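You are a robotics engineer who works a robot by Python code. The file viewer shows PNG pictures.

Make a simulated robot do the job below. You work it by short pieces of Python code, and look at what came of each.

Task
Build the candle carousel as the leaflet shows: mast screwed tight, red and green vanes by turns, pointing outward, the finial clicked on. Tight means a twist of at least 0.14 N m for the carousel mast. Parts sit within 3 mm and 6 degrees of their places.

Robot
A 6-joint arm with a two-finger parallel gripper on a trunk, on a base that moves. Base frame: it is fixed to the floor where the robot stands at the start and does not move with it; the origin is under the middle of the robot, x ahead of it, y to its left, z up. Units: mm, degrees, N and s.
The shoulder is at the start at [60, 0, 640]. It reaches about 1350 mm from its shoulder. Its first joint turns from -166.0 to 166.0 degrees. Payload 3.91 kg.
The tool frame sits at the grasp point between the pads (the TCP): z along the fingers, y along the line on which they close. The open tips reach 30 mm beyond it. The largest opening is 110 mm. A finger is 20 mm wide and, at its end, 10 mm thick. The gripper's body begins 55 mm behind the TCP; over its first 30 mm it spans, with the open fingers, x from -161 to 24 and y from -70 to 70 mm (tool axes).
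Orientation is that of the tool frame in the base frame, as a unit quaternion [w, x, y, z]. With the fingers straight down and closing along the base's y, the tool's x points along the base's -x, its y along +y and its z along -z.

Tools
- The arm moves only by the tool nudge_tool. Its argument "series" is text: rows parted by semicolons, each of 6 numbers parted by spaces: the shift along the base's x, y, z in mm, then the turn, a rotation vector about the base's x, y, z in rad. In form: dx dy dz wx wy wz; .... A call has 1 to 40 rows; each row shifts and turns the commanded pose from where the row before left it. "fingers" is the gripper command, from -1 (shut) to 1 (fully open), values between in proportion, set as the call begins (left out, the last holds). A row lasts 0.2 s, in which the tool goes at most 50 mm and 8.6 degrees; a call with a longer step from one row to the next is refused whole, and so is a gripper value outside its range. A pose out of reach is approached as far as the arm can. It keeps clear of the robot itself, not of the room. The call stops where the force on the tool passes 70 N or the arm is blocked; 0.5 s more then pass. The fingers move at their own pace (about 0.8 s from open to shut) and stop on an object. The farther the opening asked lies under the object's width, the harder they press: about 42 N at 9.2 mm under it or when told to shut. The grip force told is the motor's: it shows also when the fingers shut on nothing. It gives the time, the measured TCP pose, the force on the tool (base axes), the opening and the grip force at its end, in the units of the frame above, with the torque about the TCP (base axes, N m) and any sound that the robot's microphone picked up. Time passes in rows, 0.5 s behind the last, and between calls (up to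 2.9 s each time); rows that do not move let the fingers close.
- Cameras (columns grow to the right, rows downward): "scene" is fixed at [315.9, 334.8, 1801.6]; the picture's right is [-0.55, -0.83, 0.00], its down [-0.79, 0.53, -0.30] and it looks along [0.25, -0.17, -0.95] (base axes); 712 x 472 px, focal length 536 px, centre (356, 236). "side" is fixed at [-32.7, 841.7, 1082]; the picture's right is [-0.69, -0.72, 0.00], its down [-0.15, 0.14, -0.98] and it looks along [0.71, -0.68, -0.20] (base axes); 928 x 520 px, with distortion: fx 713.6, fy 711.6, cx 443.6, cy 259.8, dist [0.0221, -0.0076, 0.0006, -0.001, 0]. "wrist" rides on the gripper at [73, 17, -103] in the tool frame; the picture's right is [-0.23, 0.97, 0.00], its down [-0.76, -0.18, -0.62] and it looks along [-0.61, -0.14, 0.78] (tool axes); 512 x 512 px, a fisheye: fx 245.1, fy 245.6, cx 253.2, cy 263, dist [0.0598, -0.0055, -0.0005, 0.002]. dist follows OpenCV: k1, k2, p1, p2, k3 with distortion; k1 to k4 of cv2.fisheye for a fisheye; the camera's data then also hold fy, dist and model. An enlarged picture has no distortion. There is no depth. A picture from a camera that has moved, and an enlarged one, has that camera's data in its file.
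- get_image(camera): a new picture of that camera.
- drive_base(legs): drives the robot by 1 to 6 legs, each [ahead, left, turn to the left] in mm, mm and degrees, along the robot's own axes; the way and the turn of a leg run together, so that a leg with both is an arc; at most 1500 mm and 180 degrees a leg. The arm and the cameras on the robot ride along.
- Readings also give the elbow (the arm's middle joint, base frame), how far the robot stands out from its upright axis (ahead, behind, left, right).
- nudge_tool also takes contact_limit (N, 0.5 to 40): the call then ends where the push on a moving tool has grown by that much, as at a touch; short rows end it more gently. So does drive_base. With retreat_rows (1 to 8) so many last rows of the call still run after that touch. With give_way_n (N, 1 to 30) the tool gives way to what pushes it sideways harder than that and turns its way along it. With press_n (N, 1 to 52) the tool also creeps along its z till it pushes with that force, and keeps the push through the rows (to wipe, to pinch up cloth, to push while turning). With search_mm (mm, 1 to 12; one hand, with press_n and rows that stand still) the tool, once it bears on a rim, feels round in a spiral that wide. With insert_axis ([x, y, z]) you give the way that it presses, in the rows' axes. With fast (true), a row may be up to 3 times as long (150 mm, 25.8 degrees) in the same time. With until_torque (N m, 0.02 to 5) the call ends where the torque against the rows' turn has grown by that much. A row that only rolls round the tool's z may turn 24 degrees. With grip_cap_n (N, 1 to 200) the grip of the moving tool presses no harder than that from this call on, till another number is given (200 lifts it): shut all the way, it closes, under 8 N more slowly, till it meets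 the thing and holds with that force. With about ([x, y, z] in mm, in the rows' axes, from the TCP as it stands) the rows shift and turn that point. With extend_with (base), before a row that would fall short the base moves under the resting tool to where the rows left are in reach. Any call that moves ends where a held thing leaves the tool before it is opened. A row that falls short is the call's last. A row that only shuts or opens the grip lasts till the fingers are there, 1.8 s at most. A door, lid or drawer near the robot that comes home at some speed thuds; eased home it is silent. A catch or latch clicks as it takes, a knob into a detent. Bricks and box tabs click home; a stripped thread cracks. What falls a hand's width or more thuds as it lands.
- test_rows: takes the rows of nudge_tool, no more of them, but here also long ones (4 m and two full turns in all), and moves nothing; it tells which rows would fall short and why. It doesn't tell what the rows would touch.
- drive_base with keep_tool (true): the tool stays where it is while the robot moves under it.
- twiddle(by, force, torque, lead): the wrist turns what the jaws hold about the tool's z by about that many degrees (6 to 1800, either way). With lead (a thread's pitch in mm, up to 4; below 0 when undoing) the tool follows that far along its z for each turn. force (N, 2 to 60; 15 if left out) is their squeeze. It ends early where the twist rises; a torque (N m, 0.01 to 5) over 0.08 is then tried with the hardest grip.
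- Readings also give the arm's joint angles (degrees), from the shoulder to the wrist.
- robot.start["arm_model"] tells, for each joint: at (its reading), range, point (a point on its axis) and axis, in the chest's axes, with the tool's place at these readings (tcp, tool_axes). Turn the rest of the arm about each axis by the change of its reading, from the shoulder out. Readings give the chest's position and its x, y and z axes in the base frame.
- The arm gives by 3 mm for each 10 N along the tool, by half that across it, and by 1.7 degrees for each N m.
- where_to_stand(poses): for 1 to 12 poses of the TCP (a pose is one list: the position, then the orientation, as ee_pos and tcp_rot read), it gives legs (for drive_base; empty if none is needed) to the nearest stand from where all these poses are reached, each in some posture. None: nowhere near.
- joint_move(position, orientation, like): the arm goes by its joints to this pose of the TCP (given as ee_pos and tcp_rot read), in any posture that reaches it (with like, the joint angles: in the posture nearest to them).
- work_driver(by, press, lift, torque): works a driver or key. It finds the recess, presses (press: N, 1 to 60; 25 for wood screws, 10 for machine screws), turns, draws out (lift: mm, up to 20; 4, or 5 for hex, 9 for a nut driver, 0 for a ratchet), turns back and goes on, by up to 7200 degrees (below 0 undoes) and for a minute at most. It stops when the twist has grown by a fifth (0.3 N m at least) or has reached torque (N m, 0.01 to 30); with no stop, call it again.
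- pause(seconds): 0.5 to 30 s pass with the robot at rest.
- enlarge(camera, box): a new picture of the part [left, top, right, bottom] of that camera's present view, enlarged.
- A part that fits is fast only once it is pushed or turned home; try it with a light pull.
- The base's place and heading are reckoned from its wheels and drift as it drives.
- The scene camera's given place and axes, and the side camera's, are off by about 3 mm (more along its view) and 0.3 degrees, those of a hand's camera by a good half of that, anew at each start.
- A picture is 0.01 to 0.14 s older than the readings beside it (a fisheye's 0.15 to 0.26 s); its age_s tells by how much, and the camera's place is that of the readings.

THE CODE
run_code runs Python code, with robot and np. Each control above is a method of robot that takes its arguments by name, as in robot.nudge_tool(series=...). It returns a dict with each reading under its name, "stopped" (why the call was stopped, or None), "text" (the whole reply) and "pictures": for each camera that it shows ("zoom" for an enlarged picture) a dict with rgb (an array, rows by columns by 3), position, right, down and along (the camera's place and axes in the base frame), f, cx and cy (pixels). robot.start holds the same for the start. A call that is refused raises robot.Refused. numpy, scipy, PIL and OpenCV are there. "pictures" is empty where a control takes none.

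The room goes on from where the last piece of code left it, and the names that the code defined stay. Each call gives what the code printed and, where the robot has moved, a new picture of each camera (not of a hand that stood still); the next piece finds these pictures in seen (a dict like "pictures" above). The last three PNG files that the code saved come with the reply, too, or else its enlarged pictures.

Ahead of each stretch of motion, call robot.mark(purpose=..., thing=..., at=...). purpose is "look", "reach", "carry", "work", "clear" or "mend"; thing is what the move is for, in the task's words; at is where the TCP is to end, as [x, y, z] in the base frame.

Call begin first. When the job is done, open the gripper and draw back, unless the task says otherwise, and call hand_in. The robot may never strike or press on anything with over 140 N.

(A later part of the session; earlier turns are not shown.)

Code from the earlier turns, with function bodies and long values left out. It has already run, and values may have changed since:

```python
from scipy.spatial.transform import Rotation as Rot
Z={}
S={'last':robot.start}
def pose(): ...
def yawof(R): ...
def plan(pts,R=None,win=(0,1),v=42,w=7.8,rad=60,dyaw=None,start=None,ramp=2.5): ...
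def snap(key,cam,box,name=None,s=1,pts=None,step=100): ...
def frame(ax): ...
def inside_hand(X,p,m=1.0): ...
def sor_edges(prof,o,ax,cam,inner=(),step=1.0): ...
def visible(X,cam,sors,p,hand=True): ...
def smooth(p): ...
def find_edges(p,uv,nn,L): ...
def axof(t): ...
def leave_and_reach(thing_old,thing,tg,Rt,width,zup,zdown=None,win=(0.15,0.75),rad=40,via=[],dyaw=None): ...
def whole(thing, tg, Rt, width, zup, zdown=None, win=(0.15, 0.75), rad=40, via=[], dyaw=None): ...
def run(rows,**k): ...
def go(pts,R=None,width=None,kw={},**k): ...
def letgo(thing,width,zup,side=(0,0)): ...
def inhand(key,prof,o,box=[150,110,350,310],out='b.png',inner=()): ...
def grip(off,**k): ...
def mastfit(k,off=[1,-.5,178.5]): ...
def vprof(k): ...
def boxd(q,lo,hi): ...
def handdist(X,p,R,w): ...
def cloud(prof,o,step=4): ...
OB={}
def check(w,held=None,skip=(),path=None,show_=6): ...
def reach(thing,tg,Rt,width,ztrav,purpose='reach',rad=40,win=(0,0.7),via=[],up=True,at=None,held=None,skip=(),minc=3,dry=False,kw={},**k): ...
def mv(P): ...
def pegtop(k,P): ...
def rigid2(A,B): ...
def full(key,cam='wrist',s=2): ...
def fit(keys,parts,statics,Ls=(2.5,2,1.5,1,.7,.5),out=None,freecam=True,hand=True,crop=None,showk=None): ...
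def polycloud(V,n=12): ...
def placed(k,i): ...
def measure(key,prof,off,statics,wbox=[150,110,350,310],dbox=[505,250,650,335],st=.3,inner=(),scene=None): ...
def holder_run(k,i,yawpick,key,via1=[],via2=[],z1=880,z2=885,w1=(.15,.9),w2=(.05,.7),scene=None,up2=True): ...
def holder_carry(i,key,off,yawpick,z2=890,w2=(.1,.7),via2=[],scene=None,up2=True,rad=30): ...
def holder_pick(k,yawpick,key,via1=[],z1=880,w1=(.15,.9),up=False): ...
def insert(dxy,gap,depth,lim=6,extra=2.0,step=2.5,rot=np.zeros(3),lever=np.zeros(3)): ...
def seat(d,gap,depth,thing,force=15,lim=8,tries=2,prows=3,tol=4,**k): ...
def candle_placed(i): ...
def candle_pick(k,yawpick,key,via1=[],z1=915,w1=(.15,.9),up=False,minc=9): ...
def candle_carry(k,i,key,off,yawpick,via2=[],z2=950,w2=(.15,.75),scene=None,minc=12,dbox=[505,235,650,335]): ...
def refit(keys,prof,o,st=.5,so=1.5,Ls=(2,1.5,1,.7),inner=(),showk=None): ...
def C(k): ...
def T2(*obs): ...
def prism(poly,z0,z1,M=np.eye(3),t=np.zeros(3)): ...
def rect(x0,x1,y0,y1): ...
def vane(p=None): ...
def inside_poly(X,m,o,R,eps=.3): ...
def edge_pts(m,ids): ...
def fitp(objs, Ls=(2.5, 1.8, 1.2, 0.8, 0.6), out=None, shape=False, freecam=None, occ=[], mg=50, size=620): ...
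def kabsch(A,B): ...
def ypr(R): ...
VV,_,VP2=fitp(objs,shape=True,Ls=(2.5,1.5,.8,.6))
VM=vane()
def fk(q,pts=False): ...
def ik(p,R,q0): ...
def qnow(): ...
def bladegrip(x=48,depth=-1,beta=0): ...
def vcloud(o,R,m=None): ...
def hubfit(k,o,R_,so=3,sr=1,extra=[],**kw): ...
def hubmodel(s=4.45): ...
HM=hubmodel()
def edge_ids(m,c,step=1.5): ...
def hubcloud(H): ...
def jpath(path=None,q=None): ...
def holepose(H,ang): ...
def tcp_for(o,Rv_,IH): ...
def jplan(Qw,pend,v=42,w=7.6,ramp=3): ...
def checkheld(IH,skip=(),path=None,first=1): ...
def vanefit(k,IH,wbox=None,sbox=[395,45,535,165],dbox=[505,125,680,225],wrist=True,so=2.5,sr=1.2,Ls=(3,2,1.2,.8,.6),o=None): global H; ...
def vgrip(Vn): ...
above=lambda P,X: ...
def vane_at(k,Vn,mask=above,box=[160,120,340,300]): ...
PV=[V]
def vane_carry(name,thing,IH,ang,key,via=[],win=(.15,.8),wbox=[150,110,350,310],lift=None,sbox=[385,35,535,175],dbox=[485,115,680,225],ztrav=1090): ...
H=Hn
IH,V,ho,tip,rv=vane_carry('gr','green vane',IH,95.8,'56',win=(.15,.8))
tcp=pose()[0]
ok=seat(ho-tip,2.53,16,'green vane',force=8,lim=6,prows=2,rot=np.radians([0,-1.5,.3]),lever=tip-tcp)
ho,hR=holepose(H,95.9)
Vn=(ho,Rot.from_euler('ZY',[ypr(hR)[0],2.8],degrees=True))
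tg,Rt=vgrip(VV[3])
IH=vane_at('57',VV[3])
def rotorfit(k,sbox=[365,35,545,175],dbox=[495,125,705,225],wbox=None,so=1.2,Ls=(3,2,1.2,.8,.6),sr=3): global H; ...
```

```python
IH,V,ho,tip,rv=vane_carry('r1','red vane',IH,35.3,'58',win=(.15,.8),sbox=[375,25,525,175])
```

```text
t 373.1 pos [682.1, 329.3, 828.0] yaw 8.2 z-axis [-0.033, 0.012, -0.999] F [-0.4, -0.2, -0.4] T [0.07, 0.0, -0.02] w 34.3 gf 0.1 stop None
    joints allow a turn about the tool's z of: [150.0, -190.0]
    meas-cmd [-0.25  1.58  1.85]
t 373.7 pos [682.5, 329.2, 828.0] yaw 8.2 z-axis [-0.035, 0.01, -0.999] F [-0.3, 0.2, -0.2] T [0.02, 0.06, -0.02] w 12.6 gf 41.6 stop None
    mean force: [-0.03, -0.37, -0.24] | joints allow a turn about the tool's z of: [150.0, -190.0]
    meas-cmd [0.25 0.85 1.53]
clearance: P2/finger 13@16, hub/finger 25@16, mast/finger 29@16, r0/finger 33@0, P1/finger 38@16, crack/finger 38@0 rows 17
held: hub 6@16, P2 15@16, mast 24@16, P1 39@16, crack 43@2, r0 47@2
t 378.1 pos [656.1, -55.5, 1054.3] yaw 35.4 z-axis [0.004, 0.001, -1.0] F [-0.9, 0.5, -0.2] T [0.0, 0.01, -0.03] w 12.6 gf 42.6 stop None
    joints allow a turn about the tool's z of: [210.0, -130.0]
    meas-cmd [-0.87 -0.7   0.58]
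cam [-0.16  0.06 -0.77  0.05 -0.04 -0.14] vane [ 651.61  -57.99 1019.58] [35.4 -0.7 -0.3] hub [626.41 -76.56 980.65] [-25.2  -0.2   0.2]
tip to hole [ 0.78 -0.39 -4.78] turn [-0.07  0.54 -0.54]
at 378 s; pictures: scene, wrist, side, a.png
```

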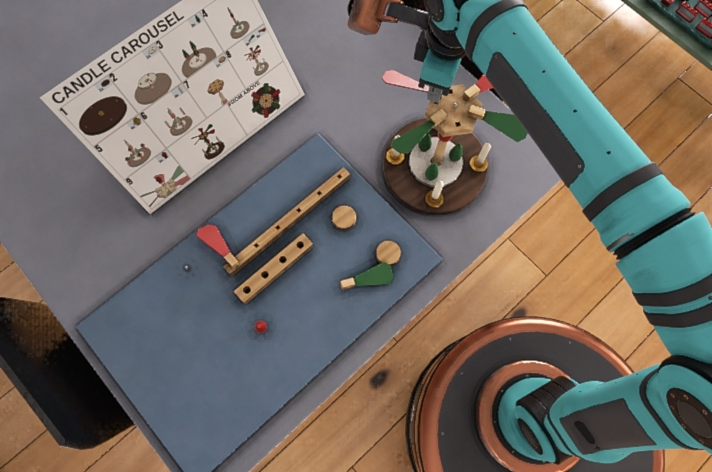

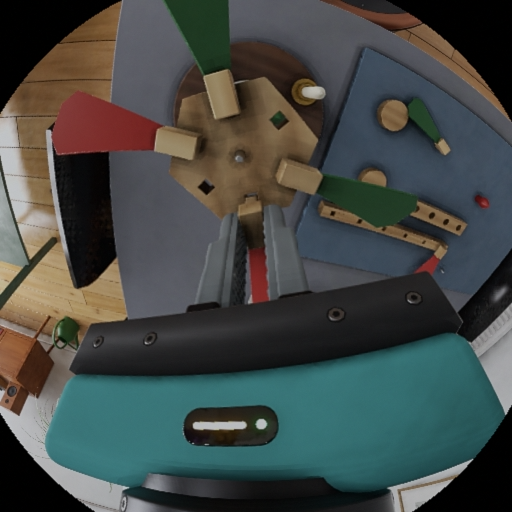

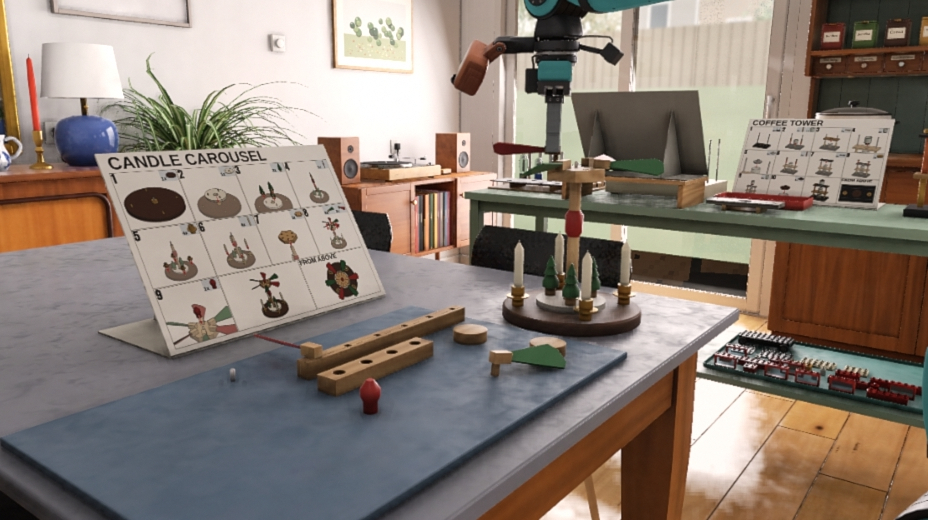

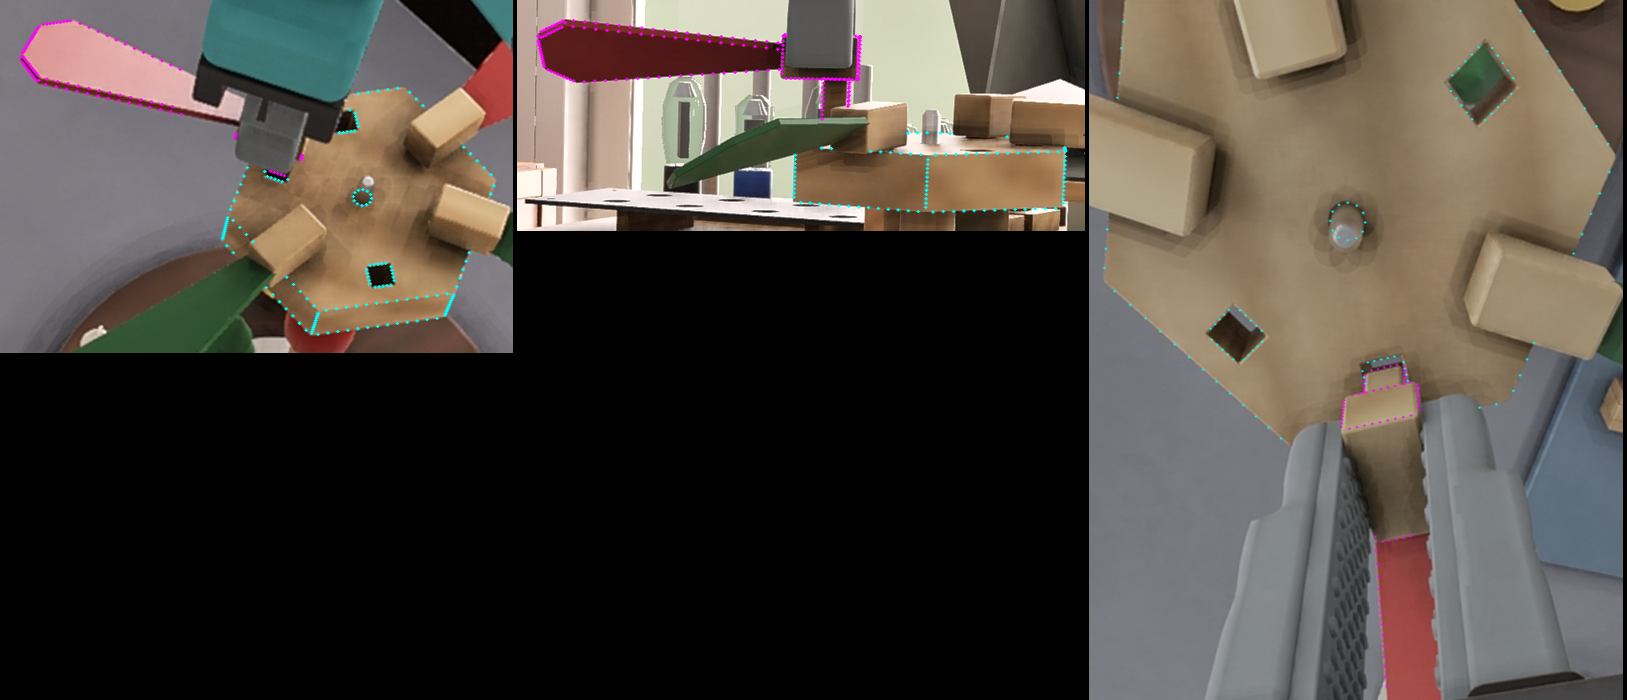

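```python
tcp,R=pose();sp=V[0]+(ho-V[0])+(V[1]).apply([5.5,0,33.3])
for w in (13,22,24): print(w,{n:round(min(d.min() for d in handdist(OB[n],sp,R,w).values()),1) for n in ('P0','P1','P2')})
robot.mark(purpose='carry',thing='red vane',at=(tcp+[.8,-.4,-20.8]).tolist())
ok=seat(ho-tip,4.78,16,'red vane',force=8,lim=6,prows=2,rot=np.radians([0,0,-.5]),lever=tip-tcp)
print(ok,pose()[0])
snap('dz','side',[520,140,610,190],'c.png',1);snap('wz','wrist',[212,160,312,260],'b.png',1.3)
```

```text
13 {'P0': np.float64(52.4), 'P1': np.float64(35.1), 'P2': np.float64(8.3)}
22 {'P0': np.float64(52.6), 'P1': np.float64(34.2), 'P2': np.float64(5.8)}
24 {'P0': np.float64(52.7), 'P1': np.float64(34.1), 'P2': np.float64(5.3)}
t 380.3 pos [657.8, -54.6, 1033.3] yaw 34.9 z-axis [0.004, 0.001, -1.0] F [0.1, 0.4, 4.8] T [-0.07, 0.08, 0.03] w 12.6 gf 42.4 stop None
    joints allow a turn about the tool's z of: [210.0, -130.0]
    meas-cmd [0.38 0.91 2.36]
sank 21.0 of 20.78
t 380.9 pos [658.1, -54.8, 1033.0] yaw 34.8 z-axis [0.0, 0.0, -1.0] F [-2.0, -0.5, 7.6] T [-0.07, 0.19, -0.06] w 12.6 gf 41.7 stop None
    mean force: [-0.79, -0.54, 6.39] | joints allow a turn about the tool's z of: [210.0, -130.0]
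sank 21.299999999999955
True [ 658.1  -54.8 1033. ]
at 381 s; pictures: scene, wrist, side, c.png, b.png
```

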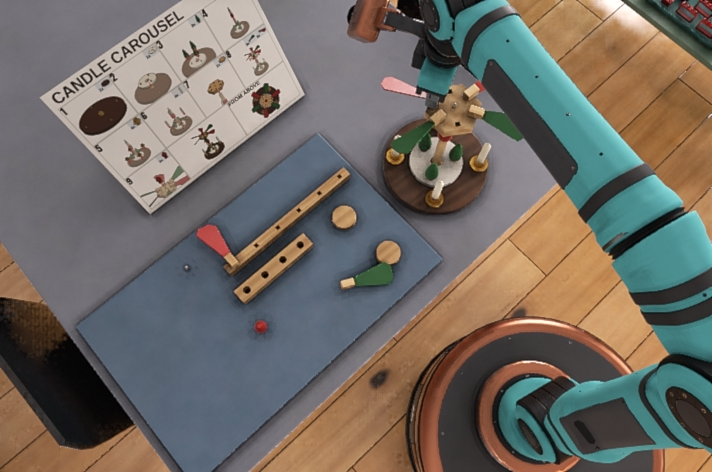

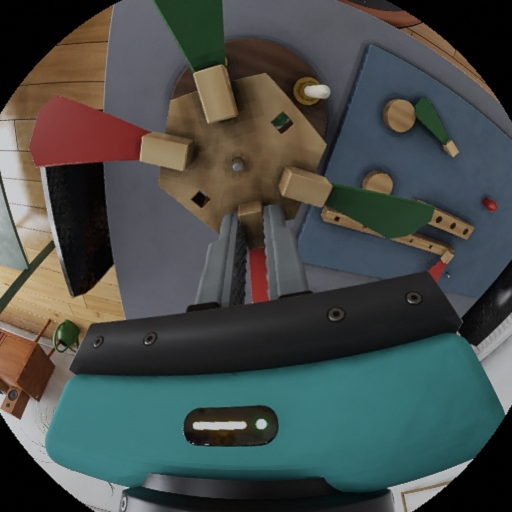

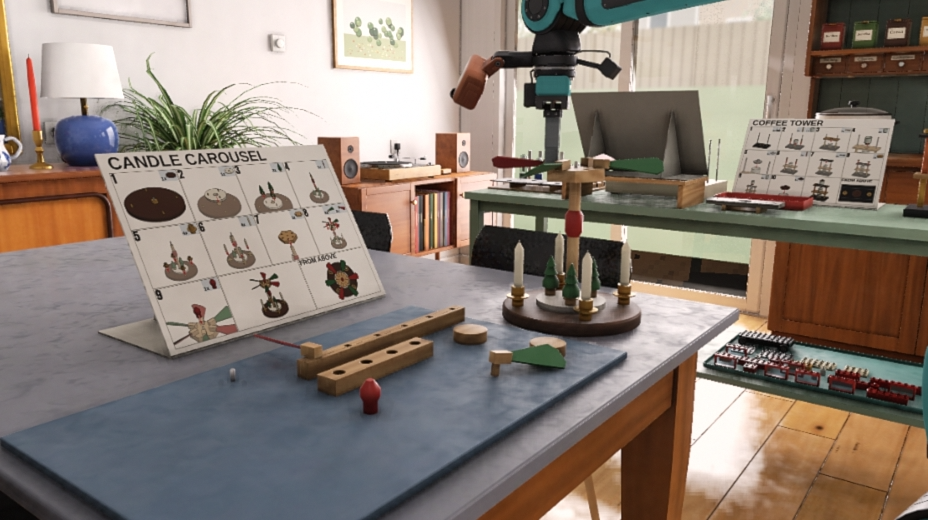

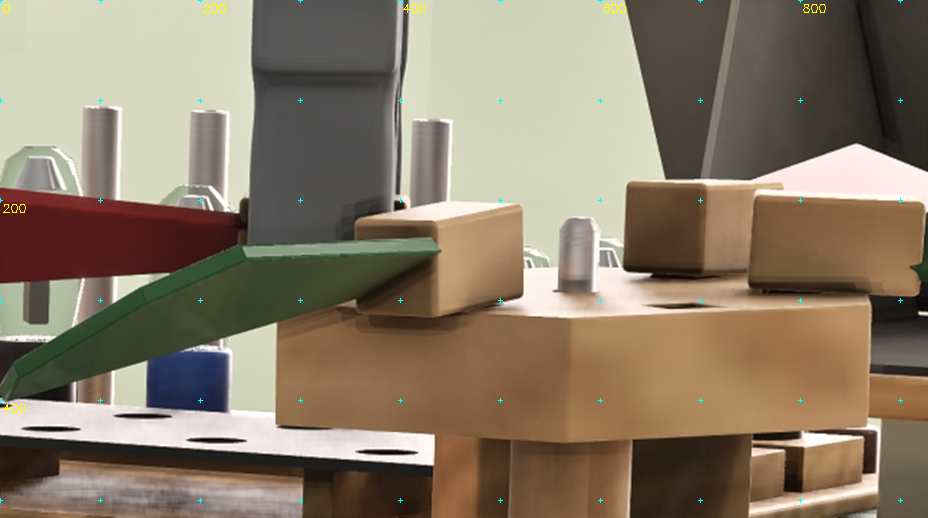

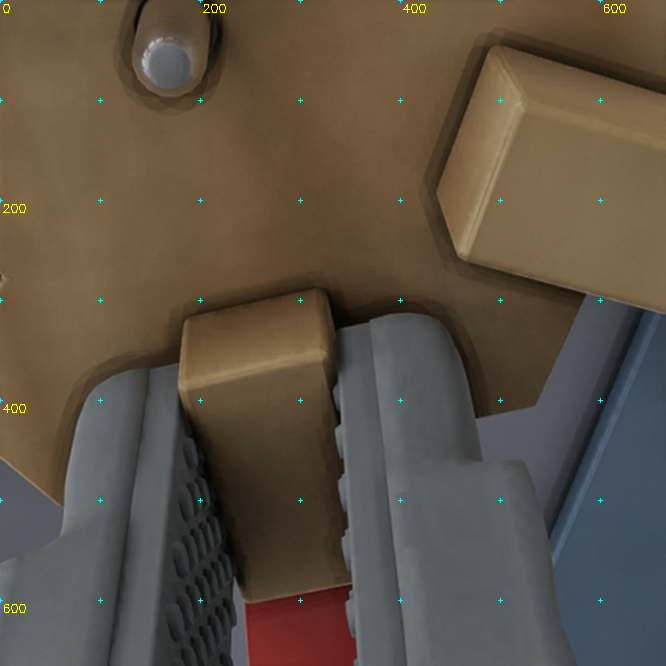

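```python
r=letgo('red vane',23,1080)
ho,hR=holepose(H,35);Vn=(ho+[0,0,.7],Rot.from_euler('ZY',[ypr(hR)[0],2.8],degrees=True));PV.append(Vn);OB['P3']=vcloud(*Vn)
rotorfit('59',sbox=[365,35,545,175],dbox=[480,125,690,225],wbox=[110,60,400,330])
snap('sv','scene',[325,235,415,305],None,2);snap('dv','side',[475,325,580,390],None,1)
(Vv,),_,_=fitp([dict(m=VM,o=VV[1][0],R=VV[1][1],keys=['sv','dv'],so=1.5,sr=2)],out='b.png',Ls=(2,1.2,.8,.6))
print(VV[1][0],ypr(VV[1][1]),Vv[0],ypr(Vv[1]))
tg,Rt=vgrip(VV[1]);print(tg,yawof(Rt),Rt.apply([0,0,1]))
rows=reach('green vane',tg,Rt,34,1085,skip=('v2','table','mat'),dry=True,win=(0.03,.7),dyaw=yawof(Rt)-yawof(pose()[1]));print(len(rows))
```

```text
t 382.4 pos [656.9, -52.9, 1080.3] yaw 34.8 z-axis [-0.001, 0.002, -1.0] F [0.8, -0.3, 0.3] T [-0.03, 0.02, 0.02] w 22.9 gf 0.1 stop None
    joints allow a turn about the tool's z of: [210.0, -130.0]
    meas-cmd [-1.2  1.9  0.3]
hub [626.51 -76.69 980.61] [-25.1  -0.2   0.3]
0 [600.35 -95.47 998.67] [-145.4    2.2    0.4] rel [0.08 0.46 0.28] [-0.3  1.8  0.4]
1 [ 629.62 -108.92  999.43] [-84.8   2.7   1.6] rel [0.32 0.48 0.9 ] [0.3 2.6 1.2]
2 [623.58 -44.52 999.57] [94.9  2.6 -0.2] rel [0.35 0.06 0.87] [0.1 2.8 0.2]
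3 [652.86 -58.07 999.22] [35.1  2.4  0.5] rel [0.39 0.2  0.38] [0.2 2.8 0.5]
[512.49 229.75 786.54] [-105.2    8.    -1. ] [512.92 228.62 786.59] [-106.2    8.3   -2.5]
[510.42 219.89 818.76] -105.0122306510562 [ 0.02  0.14 -0.99]
clearance: P3/finger 37@1, P2/finger 37@0, mast/finger 49@1, P1/finger 51@0, hub/finger 51@0, puck/finger 63@24 rows 25
25
at 382 s; pictures: scene, wrist, side, b.png
```

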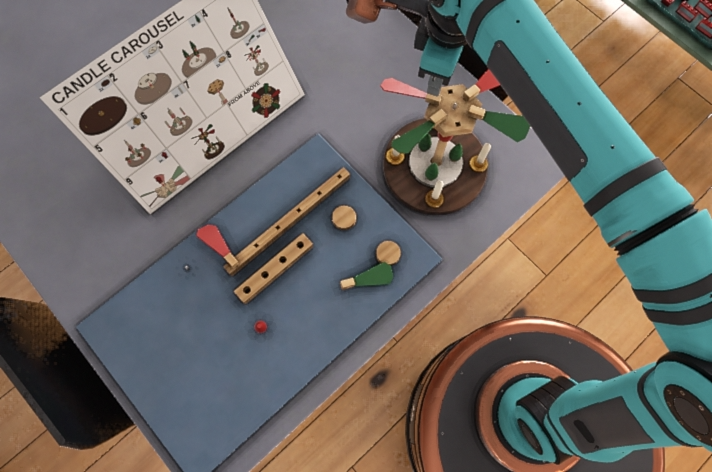

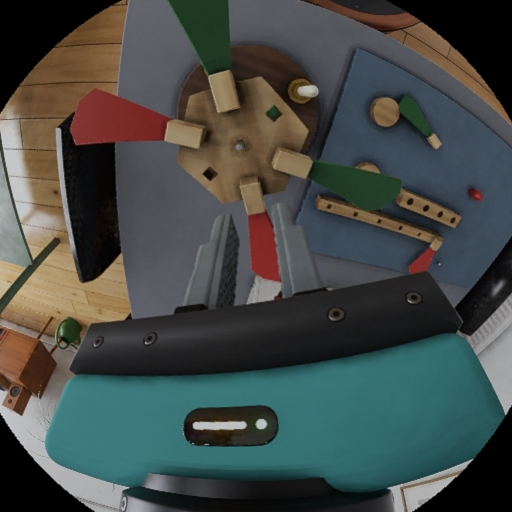

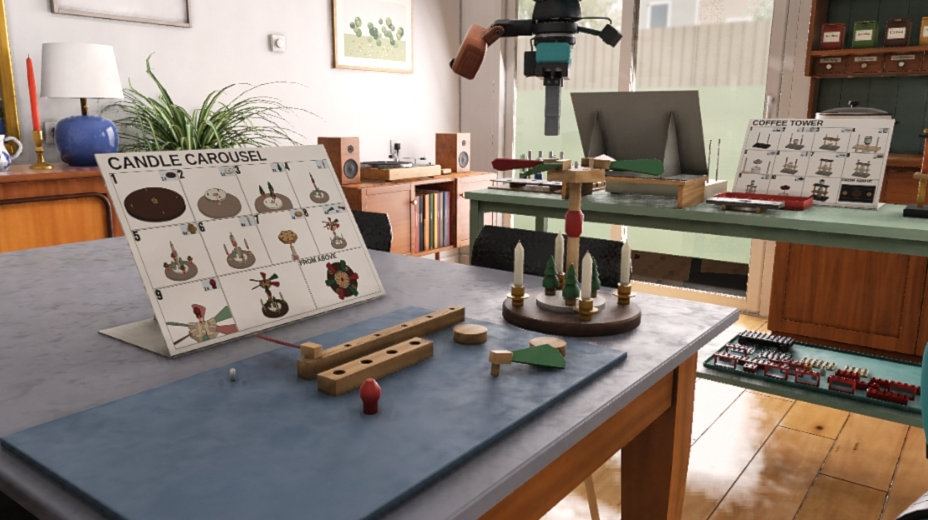

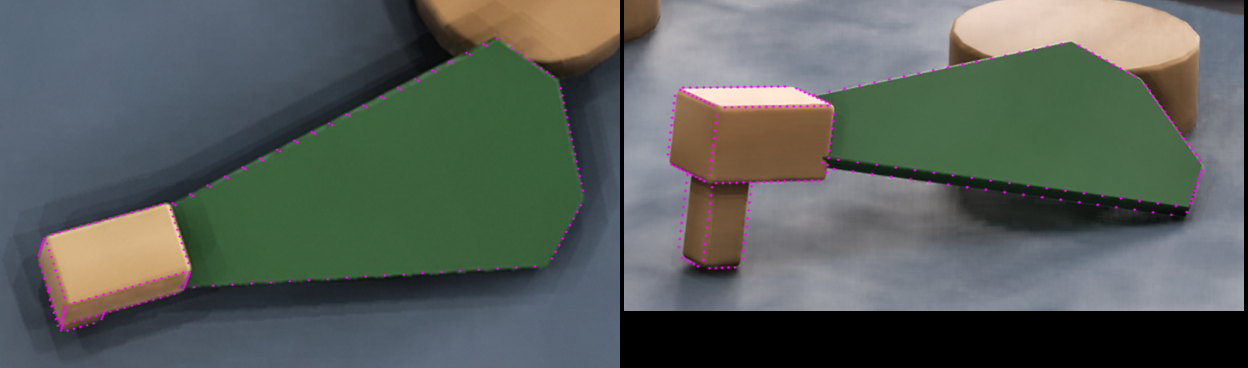

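```python
tg,Rt=vgrip(Vv)
r=reach('green vane',tg+[0,0,1.5],Rt,36,1085,skip=('v2','table','mat'),win=(0.03,.7),dyaw=yawof(Rt)-yawof(pose()[1]),at=tg)
IH=vane_at('60',Vv,mask=lambda P,X:np.ones(len(P),bool))
```

```text
clearance: P3/finger 37@1, P2/finger 37@0, mast/finger 49@1, P1/finger 51@0, hub/finger 51@0, puck/finger 62@24 rows 25
t 388.5 pos [512.4, 217.4, 818.6] yaw -105.5 z-axis [-0.005, 0.149, -0.989] F [-0.5, 0.2, 0.4] T [0.0, -0.03, -0.01] w 36.1 gf 0.1 stop None
    joints allow a turn about the tool's z of: [40.0, -290.0]
    meas-cmd [ 0.97 -0.95 -0.61]
[-2.14  2.26  0.98  0.08 -0.07  0.18] in tool [ 4.52  1.65 33.95] [-0.17  0.12  0.43]
at 388 s; pictures: scene, wrist, side, b.png
```

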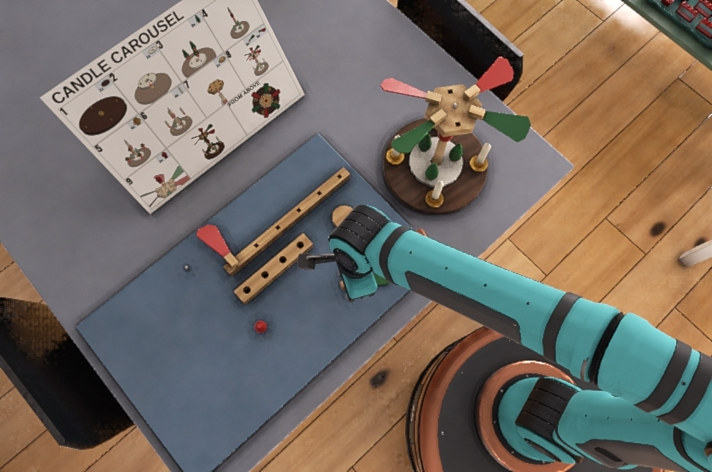

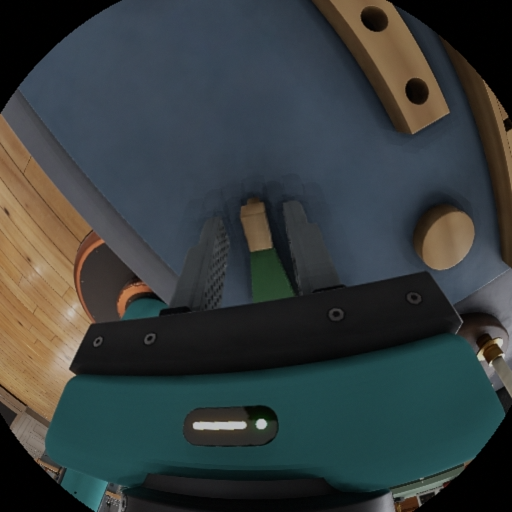

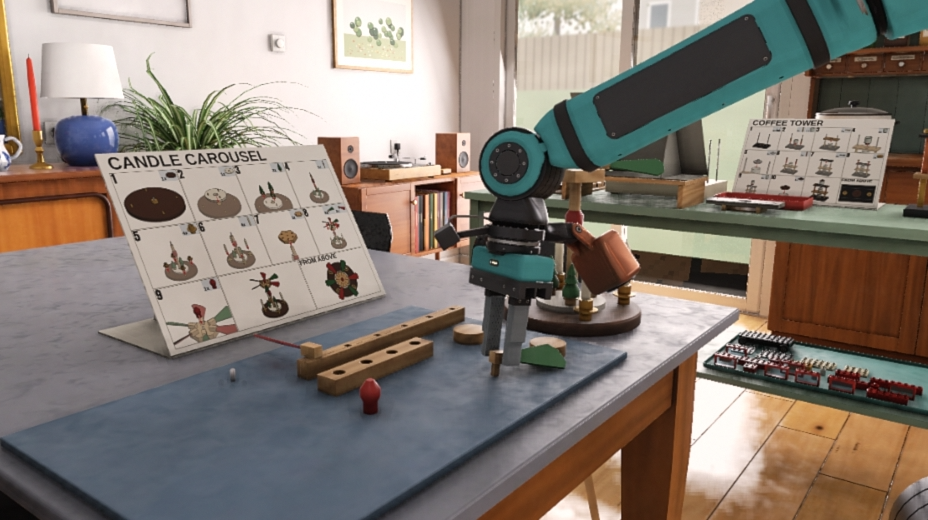

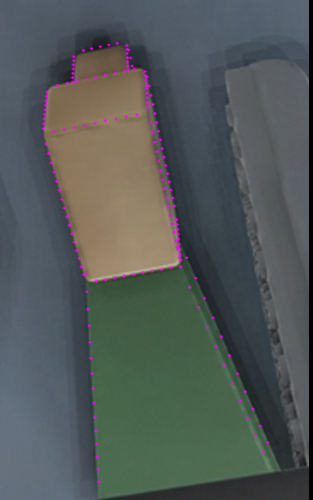

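```python
def drycarry(name,IH,ang,via=[],win=(.15,.8),lift=200,ztrav=1090):
    IH=(np.array([5.5,0,33.3]),IH[1])
    ho,hR=holepose(H,ang);yw=ypr(hR)[0];hR=Rot.from_euler('z',yw,degrees=True);hov=tcp_for(ho+[0,0,16+6],hR,IH)
    c=S['cmd'];tcp,R=pose();up=c-R.apply([0,0,1])*lift
    dy=yw-yawof(R);dy=(dy+180)%360-180
    rows=plan([up]+via+[np.r_[hov[0][:2],ztrav],hov[0]-[0,0,.5]],hov[1],start=(c.copy(),R),rad=45,win=win,dyaw=dy)
    check(14,None,('rack','table','mat',name));checkheld(IH,('rack','table','mat',name),first=2)
    return rows
for lift,win,zt in [(200,(.15,.8),1090),(250,(.15,.8),1090),(270,(.2,.85),1095),(270,(.1,.8),1100)]:
    print(lift,win,zt);rows=drycarry('v2',IH,-25,lift=lift,win=win,ztrav=zt)
```

```text
200 (0.15, 0.8) 1090
clearance: P2/finger 11@12, P1/finger 13@17, P3/finger 14@17, hub/finger 25@17, mast/finger 29@17, P2/housing 37@6 rows 18
held: P2 0@10, hub 5@17, P3 11@13, P1 15@17, mast 24@16, puck 25@2
250 (0.15, 0.8) 1090
clearance: P1/finger 13@17, P3/finger 14@17, hub/finger 25@17, mast/finger 29@17, P2/finger 35@12, P0/finger 37@17 rows 18
held: hub 5@17, P1 15@17, P3 16@17, P2 17@12, mast 24@16, puck 25@2
270 (0.2, 0.85) 1095
clearance: P1/finger 13@18, P3/finger 14@18, hub/finger 25@18, mast/finger 29@18, P0/finger 37@18, P2/finger 37@18 rows 19
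held: hub 5@18, P1 15@18, P3 16@18, puck 24@2, mast 25@18, P2 29@13
270 (0.1, 0.8) 1100
clearance: P1/finger 13@17, P3/finger 14@17, hub/finger 25@17, mast/finger 29@17, P0/finger 37@17, P2/finger 37@17 rows 18
held: hub 5@17, P1 15@17, P3 16@17, mast 25@17, puck 25@2, P2 31@12
at 388 s; pictures: none, as the robot has not moved
```

```python
IH,V,ho,tip,rv=vane_carry('v2','green vane',IH,-25.1,'61',win=(.2,.85),lift=280,ztrav=1102,sbox=[375,15,535,165],dbox=[485,115,680,225])
```

```text
t 389.0 pos [511.6, 216.1, 818.2] yaw -105.5 z-axis [-0.005, 0.149, -0.989] F [-0.5, 0.8, 0.5] T [0.01, -0.02, 0.0] w 36.1 gf 0.1 stop None
    joints allow a turn about the tool's z of: [40.0, -290.0]
    meas-cmd [-1.54 -0.59 -0.16]
t 389.5 pos [512.6, 217.0, 817.4] yaw -105.5 z-axis [-0.007, 0.148, -0.989] F [-0.4, -0.2, -0.2] T [0.04, 0.03, -0.02] w 12.8 gf 41.7 stop None
    mean force: [-0.19, 0.01, 0.43] | joints allow a turn about the tool's z of: [40.0, -290.0]
    meas-cmd [ 0.08  0.55 -0.96]
clearance: P1/finger 13@18, P3/finger 14@18, hub/finger 25@18, mast/finger 29@18, P0/finger 37@18, P2/finger 37@18 rows 19
held: hub 5@18, P1 15@18, P3 16@18, puck 23@2, mast 25@18, P2 36@16
t 393.7 pos [661.5, -92.7, 1053.5] yaw -25.2 z-axis [0.002, 0.002, -1.0] F [-0.1, 0.8, -0.5] T [-0.03, -0.01, 0.02] w 12.7 gf 41.8 stop None
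    joints allow a turn about the tool's z of: [150.0, -180.0]
    meas-cmd [ 1.21 -0.06 -0.06]
cam [ 0.25  0.07  3.48 -0.15  0.19  0.39] vane [ 655.66  -90.65 1021.12] [-25.5  -0.7   1.8] hub [626.2  -76.26 980.63] [-25.2  -0.1   0.3]
tip to hole [-0.97  0.33 -6.44] turn [-1.07  1.17  0.27]
at 394 s; pictures: scene, wrist, side, a.png
```

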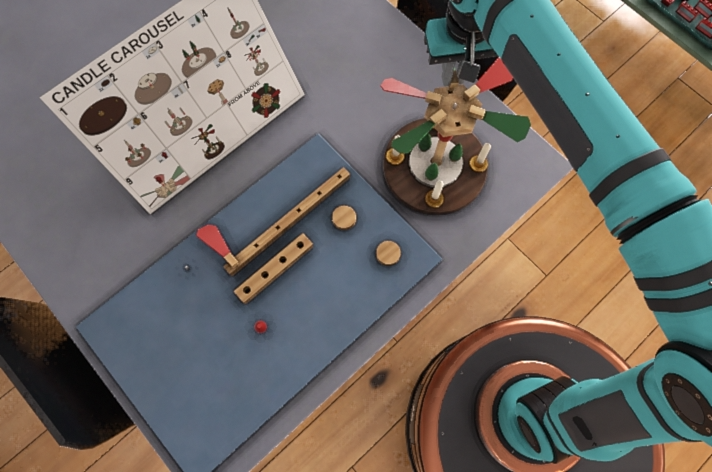

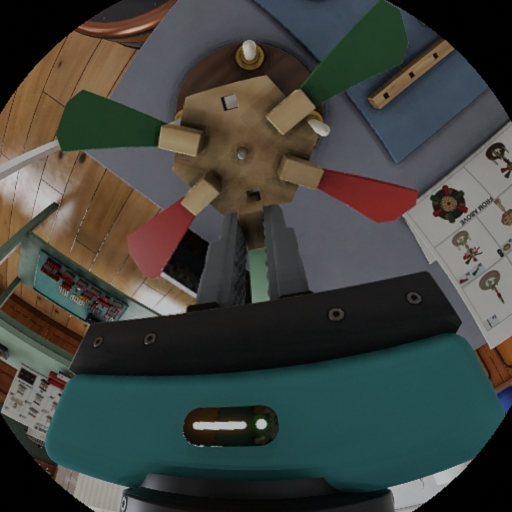

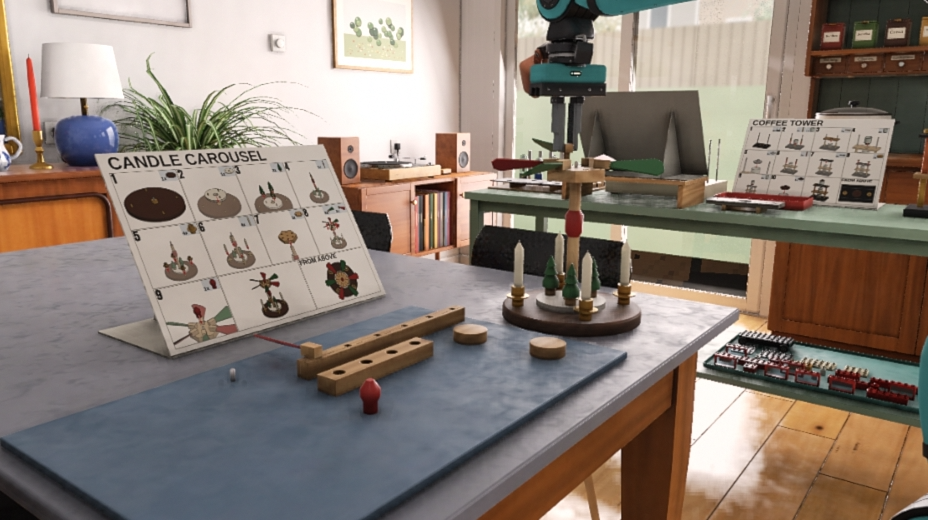

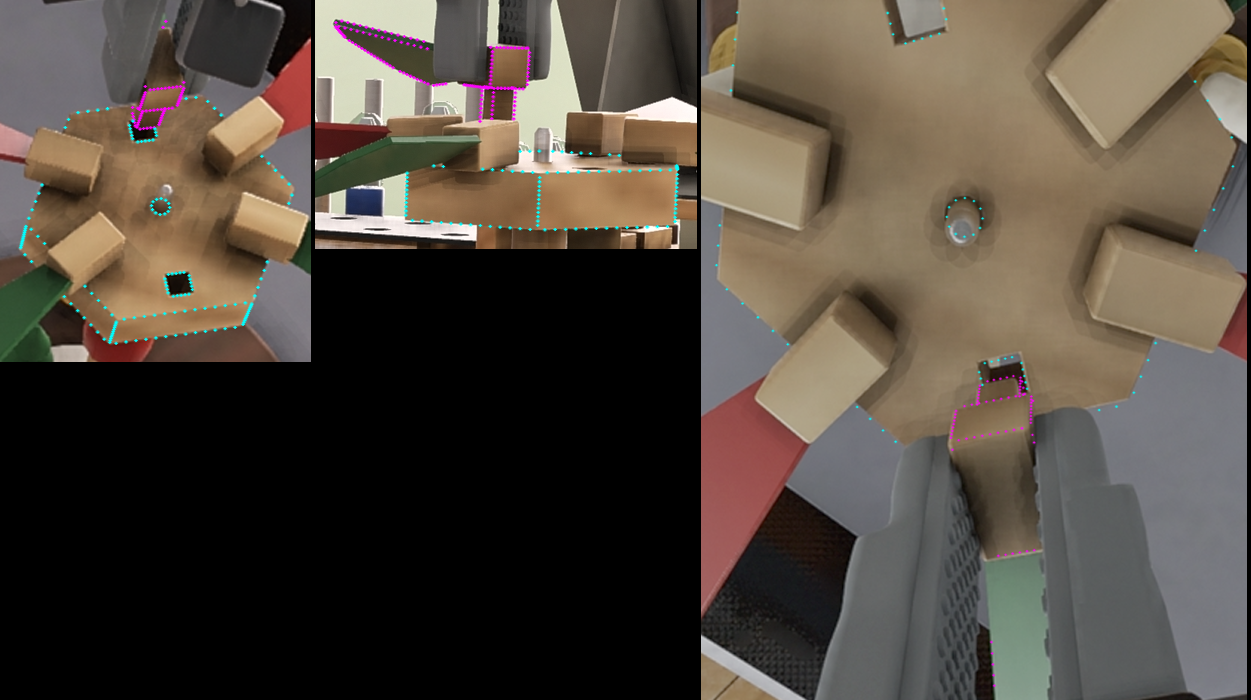

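```python
def vanefit2(k,V,Ls=(2.5,1.6,1,.7,.6),dp=None,sc=2.5):
    global H
    keys=['s'+k,'d'+k,'w'+k]
    if dp is not None: Z['w'+k]['dp']=np.array(dp,float)
    O,dpc,_=fitp([dict(m=VM,o=V[0],R=V[1],keys=keys,so=1.5,sr=1.2),dict(m=HM,o=H[0],R=H[1],keys=keys,so=.7,sr=np.array([.5,.5,2]))]+[dict(m=VM,o=v[0],R=v[1],keys=keys,so=.4,sr=.7) for v in PV],freecam=(sc,.3),out='a.png',Ls=Ls,size=900,mg=20)
    Z['w'+k]['dp']=Z['w'+k].get('dp',np.zeros(6))+dpc
    V,H=O[:2];print('cam',Z['w'+k]['dp'],'vane',V[0],ypr(V[1]),'hub',H[0],ypr(H[1]))
    ho,hR=holepose(H,ypr(V[1])[0]);tip=V[0]+V[1].apply([0,0,-16]);rv=(hR*V[1].inv()).as_rotvec()
    print('tip to hole',ho-tip,'turn',np.degrees(rv));return V,ho,tip,rv
V,ho,tip,rv=vanefit2('61',V,dp=[.5,0,5,0,0,0])
V,ho,tip,rv=vanefit2('61',V,Ls=(1.2,.8,.6))
```

```text
cam [ 0.42 -0.42  4.81 -0.05  0.    0.14] vane [ 655.55  -90.33 1021.17] [-25.2  -0.8   1.9] hub [626.34 -76.47 980.66] [-25.2  -0.2   0.2]
tip to hole [-0.77 -0.17 -6.42] turn [-1.23  1.32  0.02]
cam [ 0.38 -0.34  4.97 -0.09 -0.02  0.17] vane [ 655.59  -90.35 1021.15] [-25.1  -0.9   2. ] hub [626.4  -76.55 980.64] [-25.2  -0.1   0.2]
tip to hole [-0.77 -0.26 -6.45] turn [-1.29  1.47 -0.09]
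at 394 s; pictures: none, as the robot has not moved
```

```python
from PIL import Image
Image.open('a.png').save('b2.png')
```

```text
at 394 s; pictures: none, as the robot has not moved
```

View a.png

```text
The path a.png is not an absolute path, it should start with `/`. Maybe you meant /a.png?
```

```python
im=np.array(Image.open('a.png'));print(im.shape);Image.fromarray(im[::1,:-1]).save('c.png');import os;print(os.getcwd())
```

```text
(796, 2516, 3)
/workdir/runs/start0
at 394 s; pictures: none, as the robot has not moved
```

View /workdir/runs/start0/a.png

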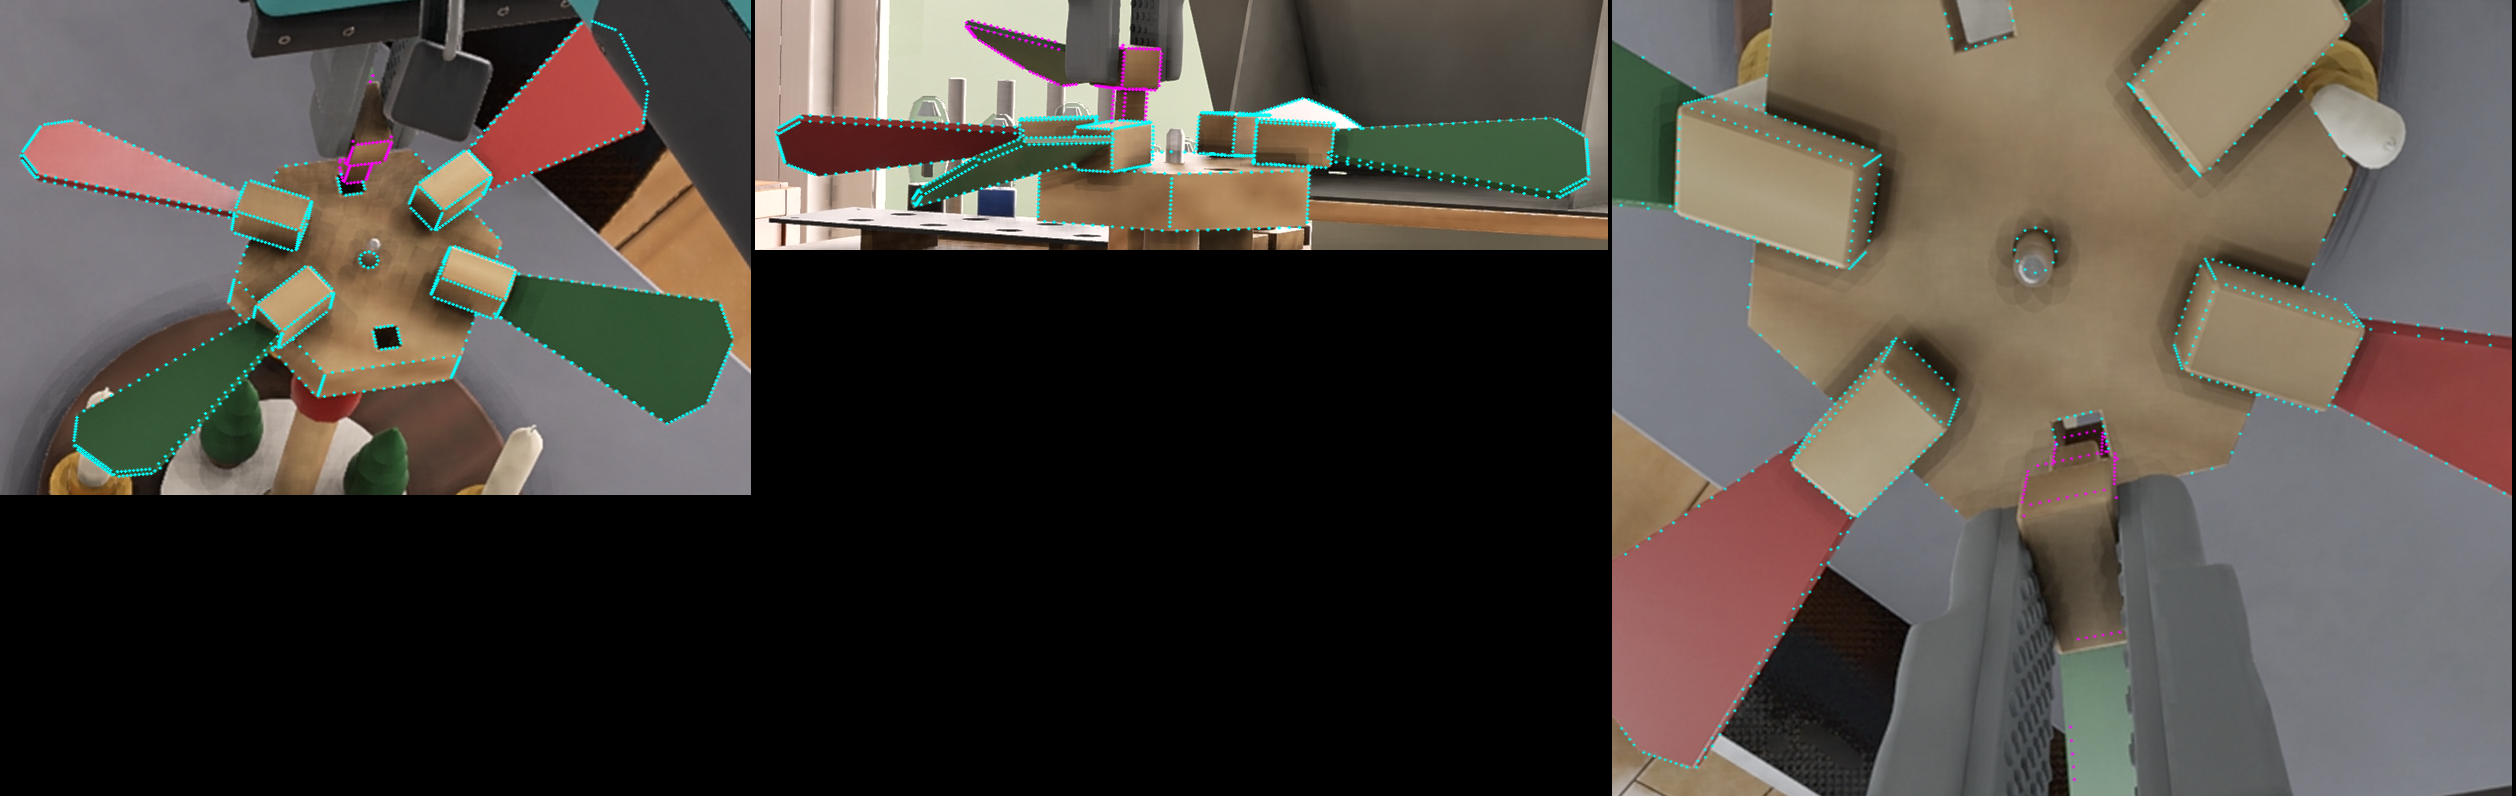

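```python
g=robot.get_image(camera='wrist');print({k:v for k,v in g['pictures']['wrist'].items() if k!='rgb'})
snap('s62','scene',[375,15,535,165],None,1.5);snap('d62','side',[485,115,680,225],None,1);snap('w62','wrist',[150,110,350,310],None,2)
print({k:v for k,v in Z['w62'].items() if k!='rgb' and not hasattr(v,'shape')})
V,ho,tip,rv=vanefit2('62',V)
```

```text
{'position': array([ 601.6,  -47.5, 1155.3]), 'right': array([ 0.62,  0.78, -0.  ]), 'down': array([ 0.61, -0.49,  0.62]), 'along': array([ 0.49, -0.39, -0.78]), 'f': 245.1, 'cx': 253.2, 'cy': 263.0, 'fy': 245.6, 'dist': array([ 0.06, -0.01, -0.  ,  0.  ]), 'model': 'fisheye', 'age_s': 0.236}
{'f': 1058.4, 'cx': 530.5, 'cy': 796.5, 'age_s': 0.236, 'R': Rotation.from_matrix(array([[-0.9 ,  0.43,  0.  ],
                            [ 0.43,  0.9 ,  0.  ],
                            [-0.  ,  0.  , -1.  ]])), 'cam': 'wrist', 'w': 12.7}
cam [ 0.4  -0.41  4.77 -0.02  0.    0.15] vane [ 656.62  -91.77 1021.07] [-25.3  -0.8   1.8] hub [626.38 -76.51 980.64] [-25.1  -0.1   0.2]
tip to hole [-1.75  1.28 -6.38] turn [-1.21  1.35  0.14]
at 394 s; pictures: none, as the robot has not moved
```

View /workdir/runs/start0/a.png

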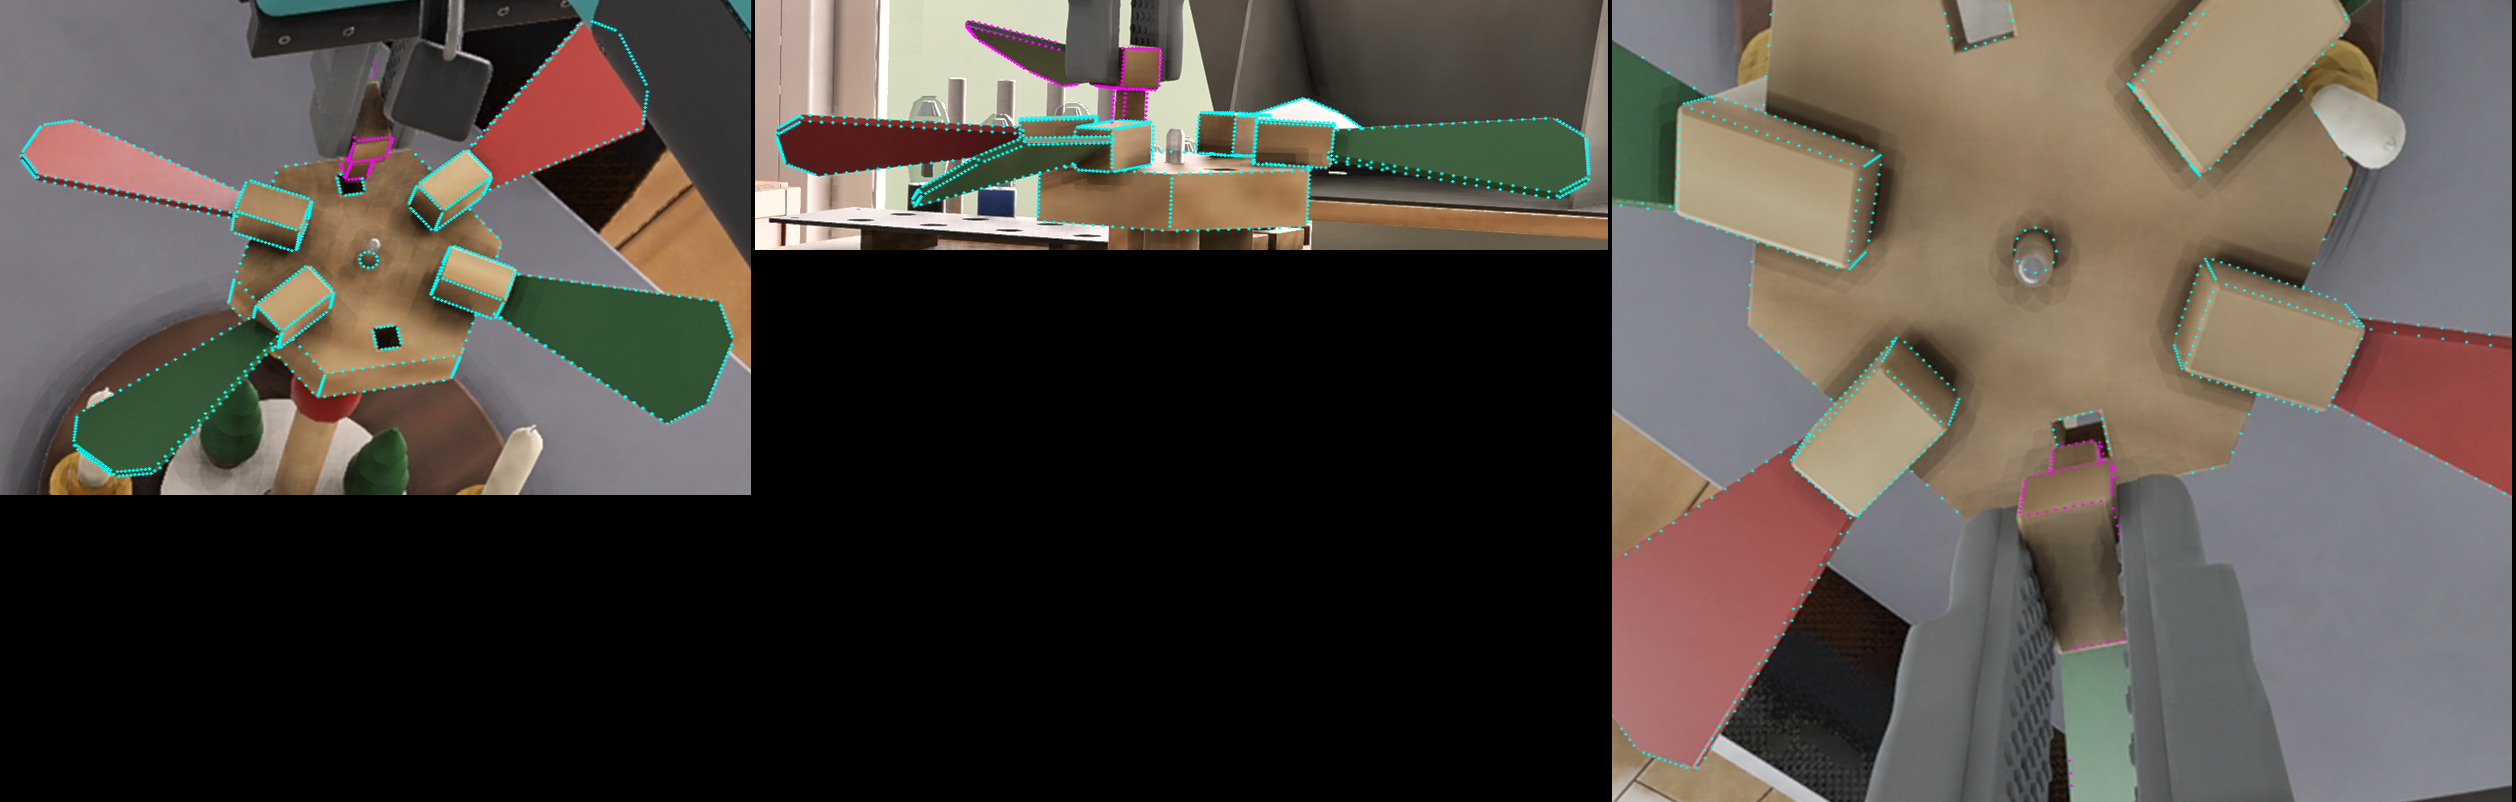

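```python
r=run([np.zeros(6)])
snap('s63','scene',[375,15,535,165],None,1.5);snap('d63','side',[485,115,680,225],None,1);snap('w63','wrist',[150,110,350,310],None,2)
V,ho,tip,rv=vanefit2('63',(np.array([656,-91,1021.]),V[1]))
```

```text
t 394.7 pos [659.5, -92.5, 1053.9] yaw -25.2 z-axis [0.002, 0.002, -1.0] F [1.2, 0.2, -0.3] T [0.01, -0.02, 0.01] w 12.7 gf 41.8 stop None
    mean force: [-0.13, -0.18, 0.07] | joints allow a turn about the tool's z of: [150.0, -180.0]
    meas-cmd [-1.27  0.17  0.34]
cam [-0.49 -1.46 -0.64 -0.05 -0.09  0.06] vane [ 655.35  -90.17 1020.41] [-25.4  -0.9   1.9] hub [626.34 -76.52 980.62] [-25.2  -0.1   0.1]
tip to hole [-0.54 -0.36 -5.75] turn [-1.25  1.5   0.19]
at 395 s; pictures: scene, wrist, side
```

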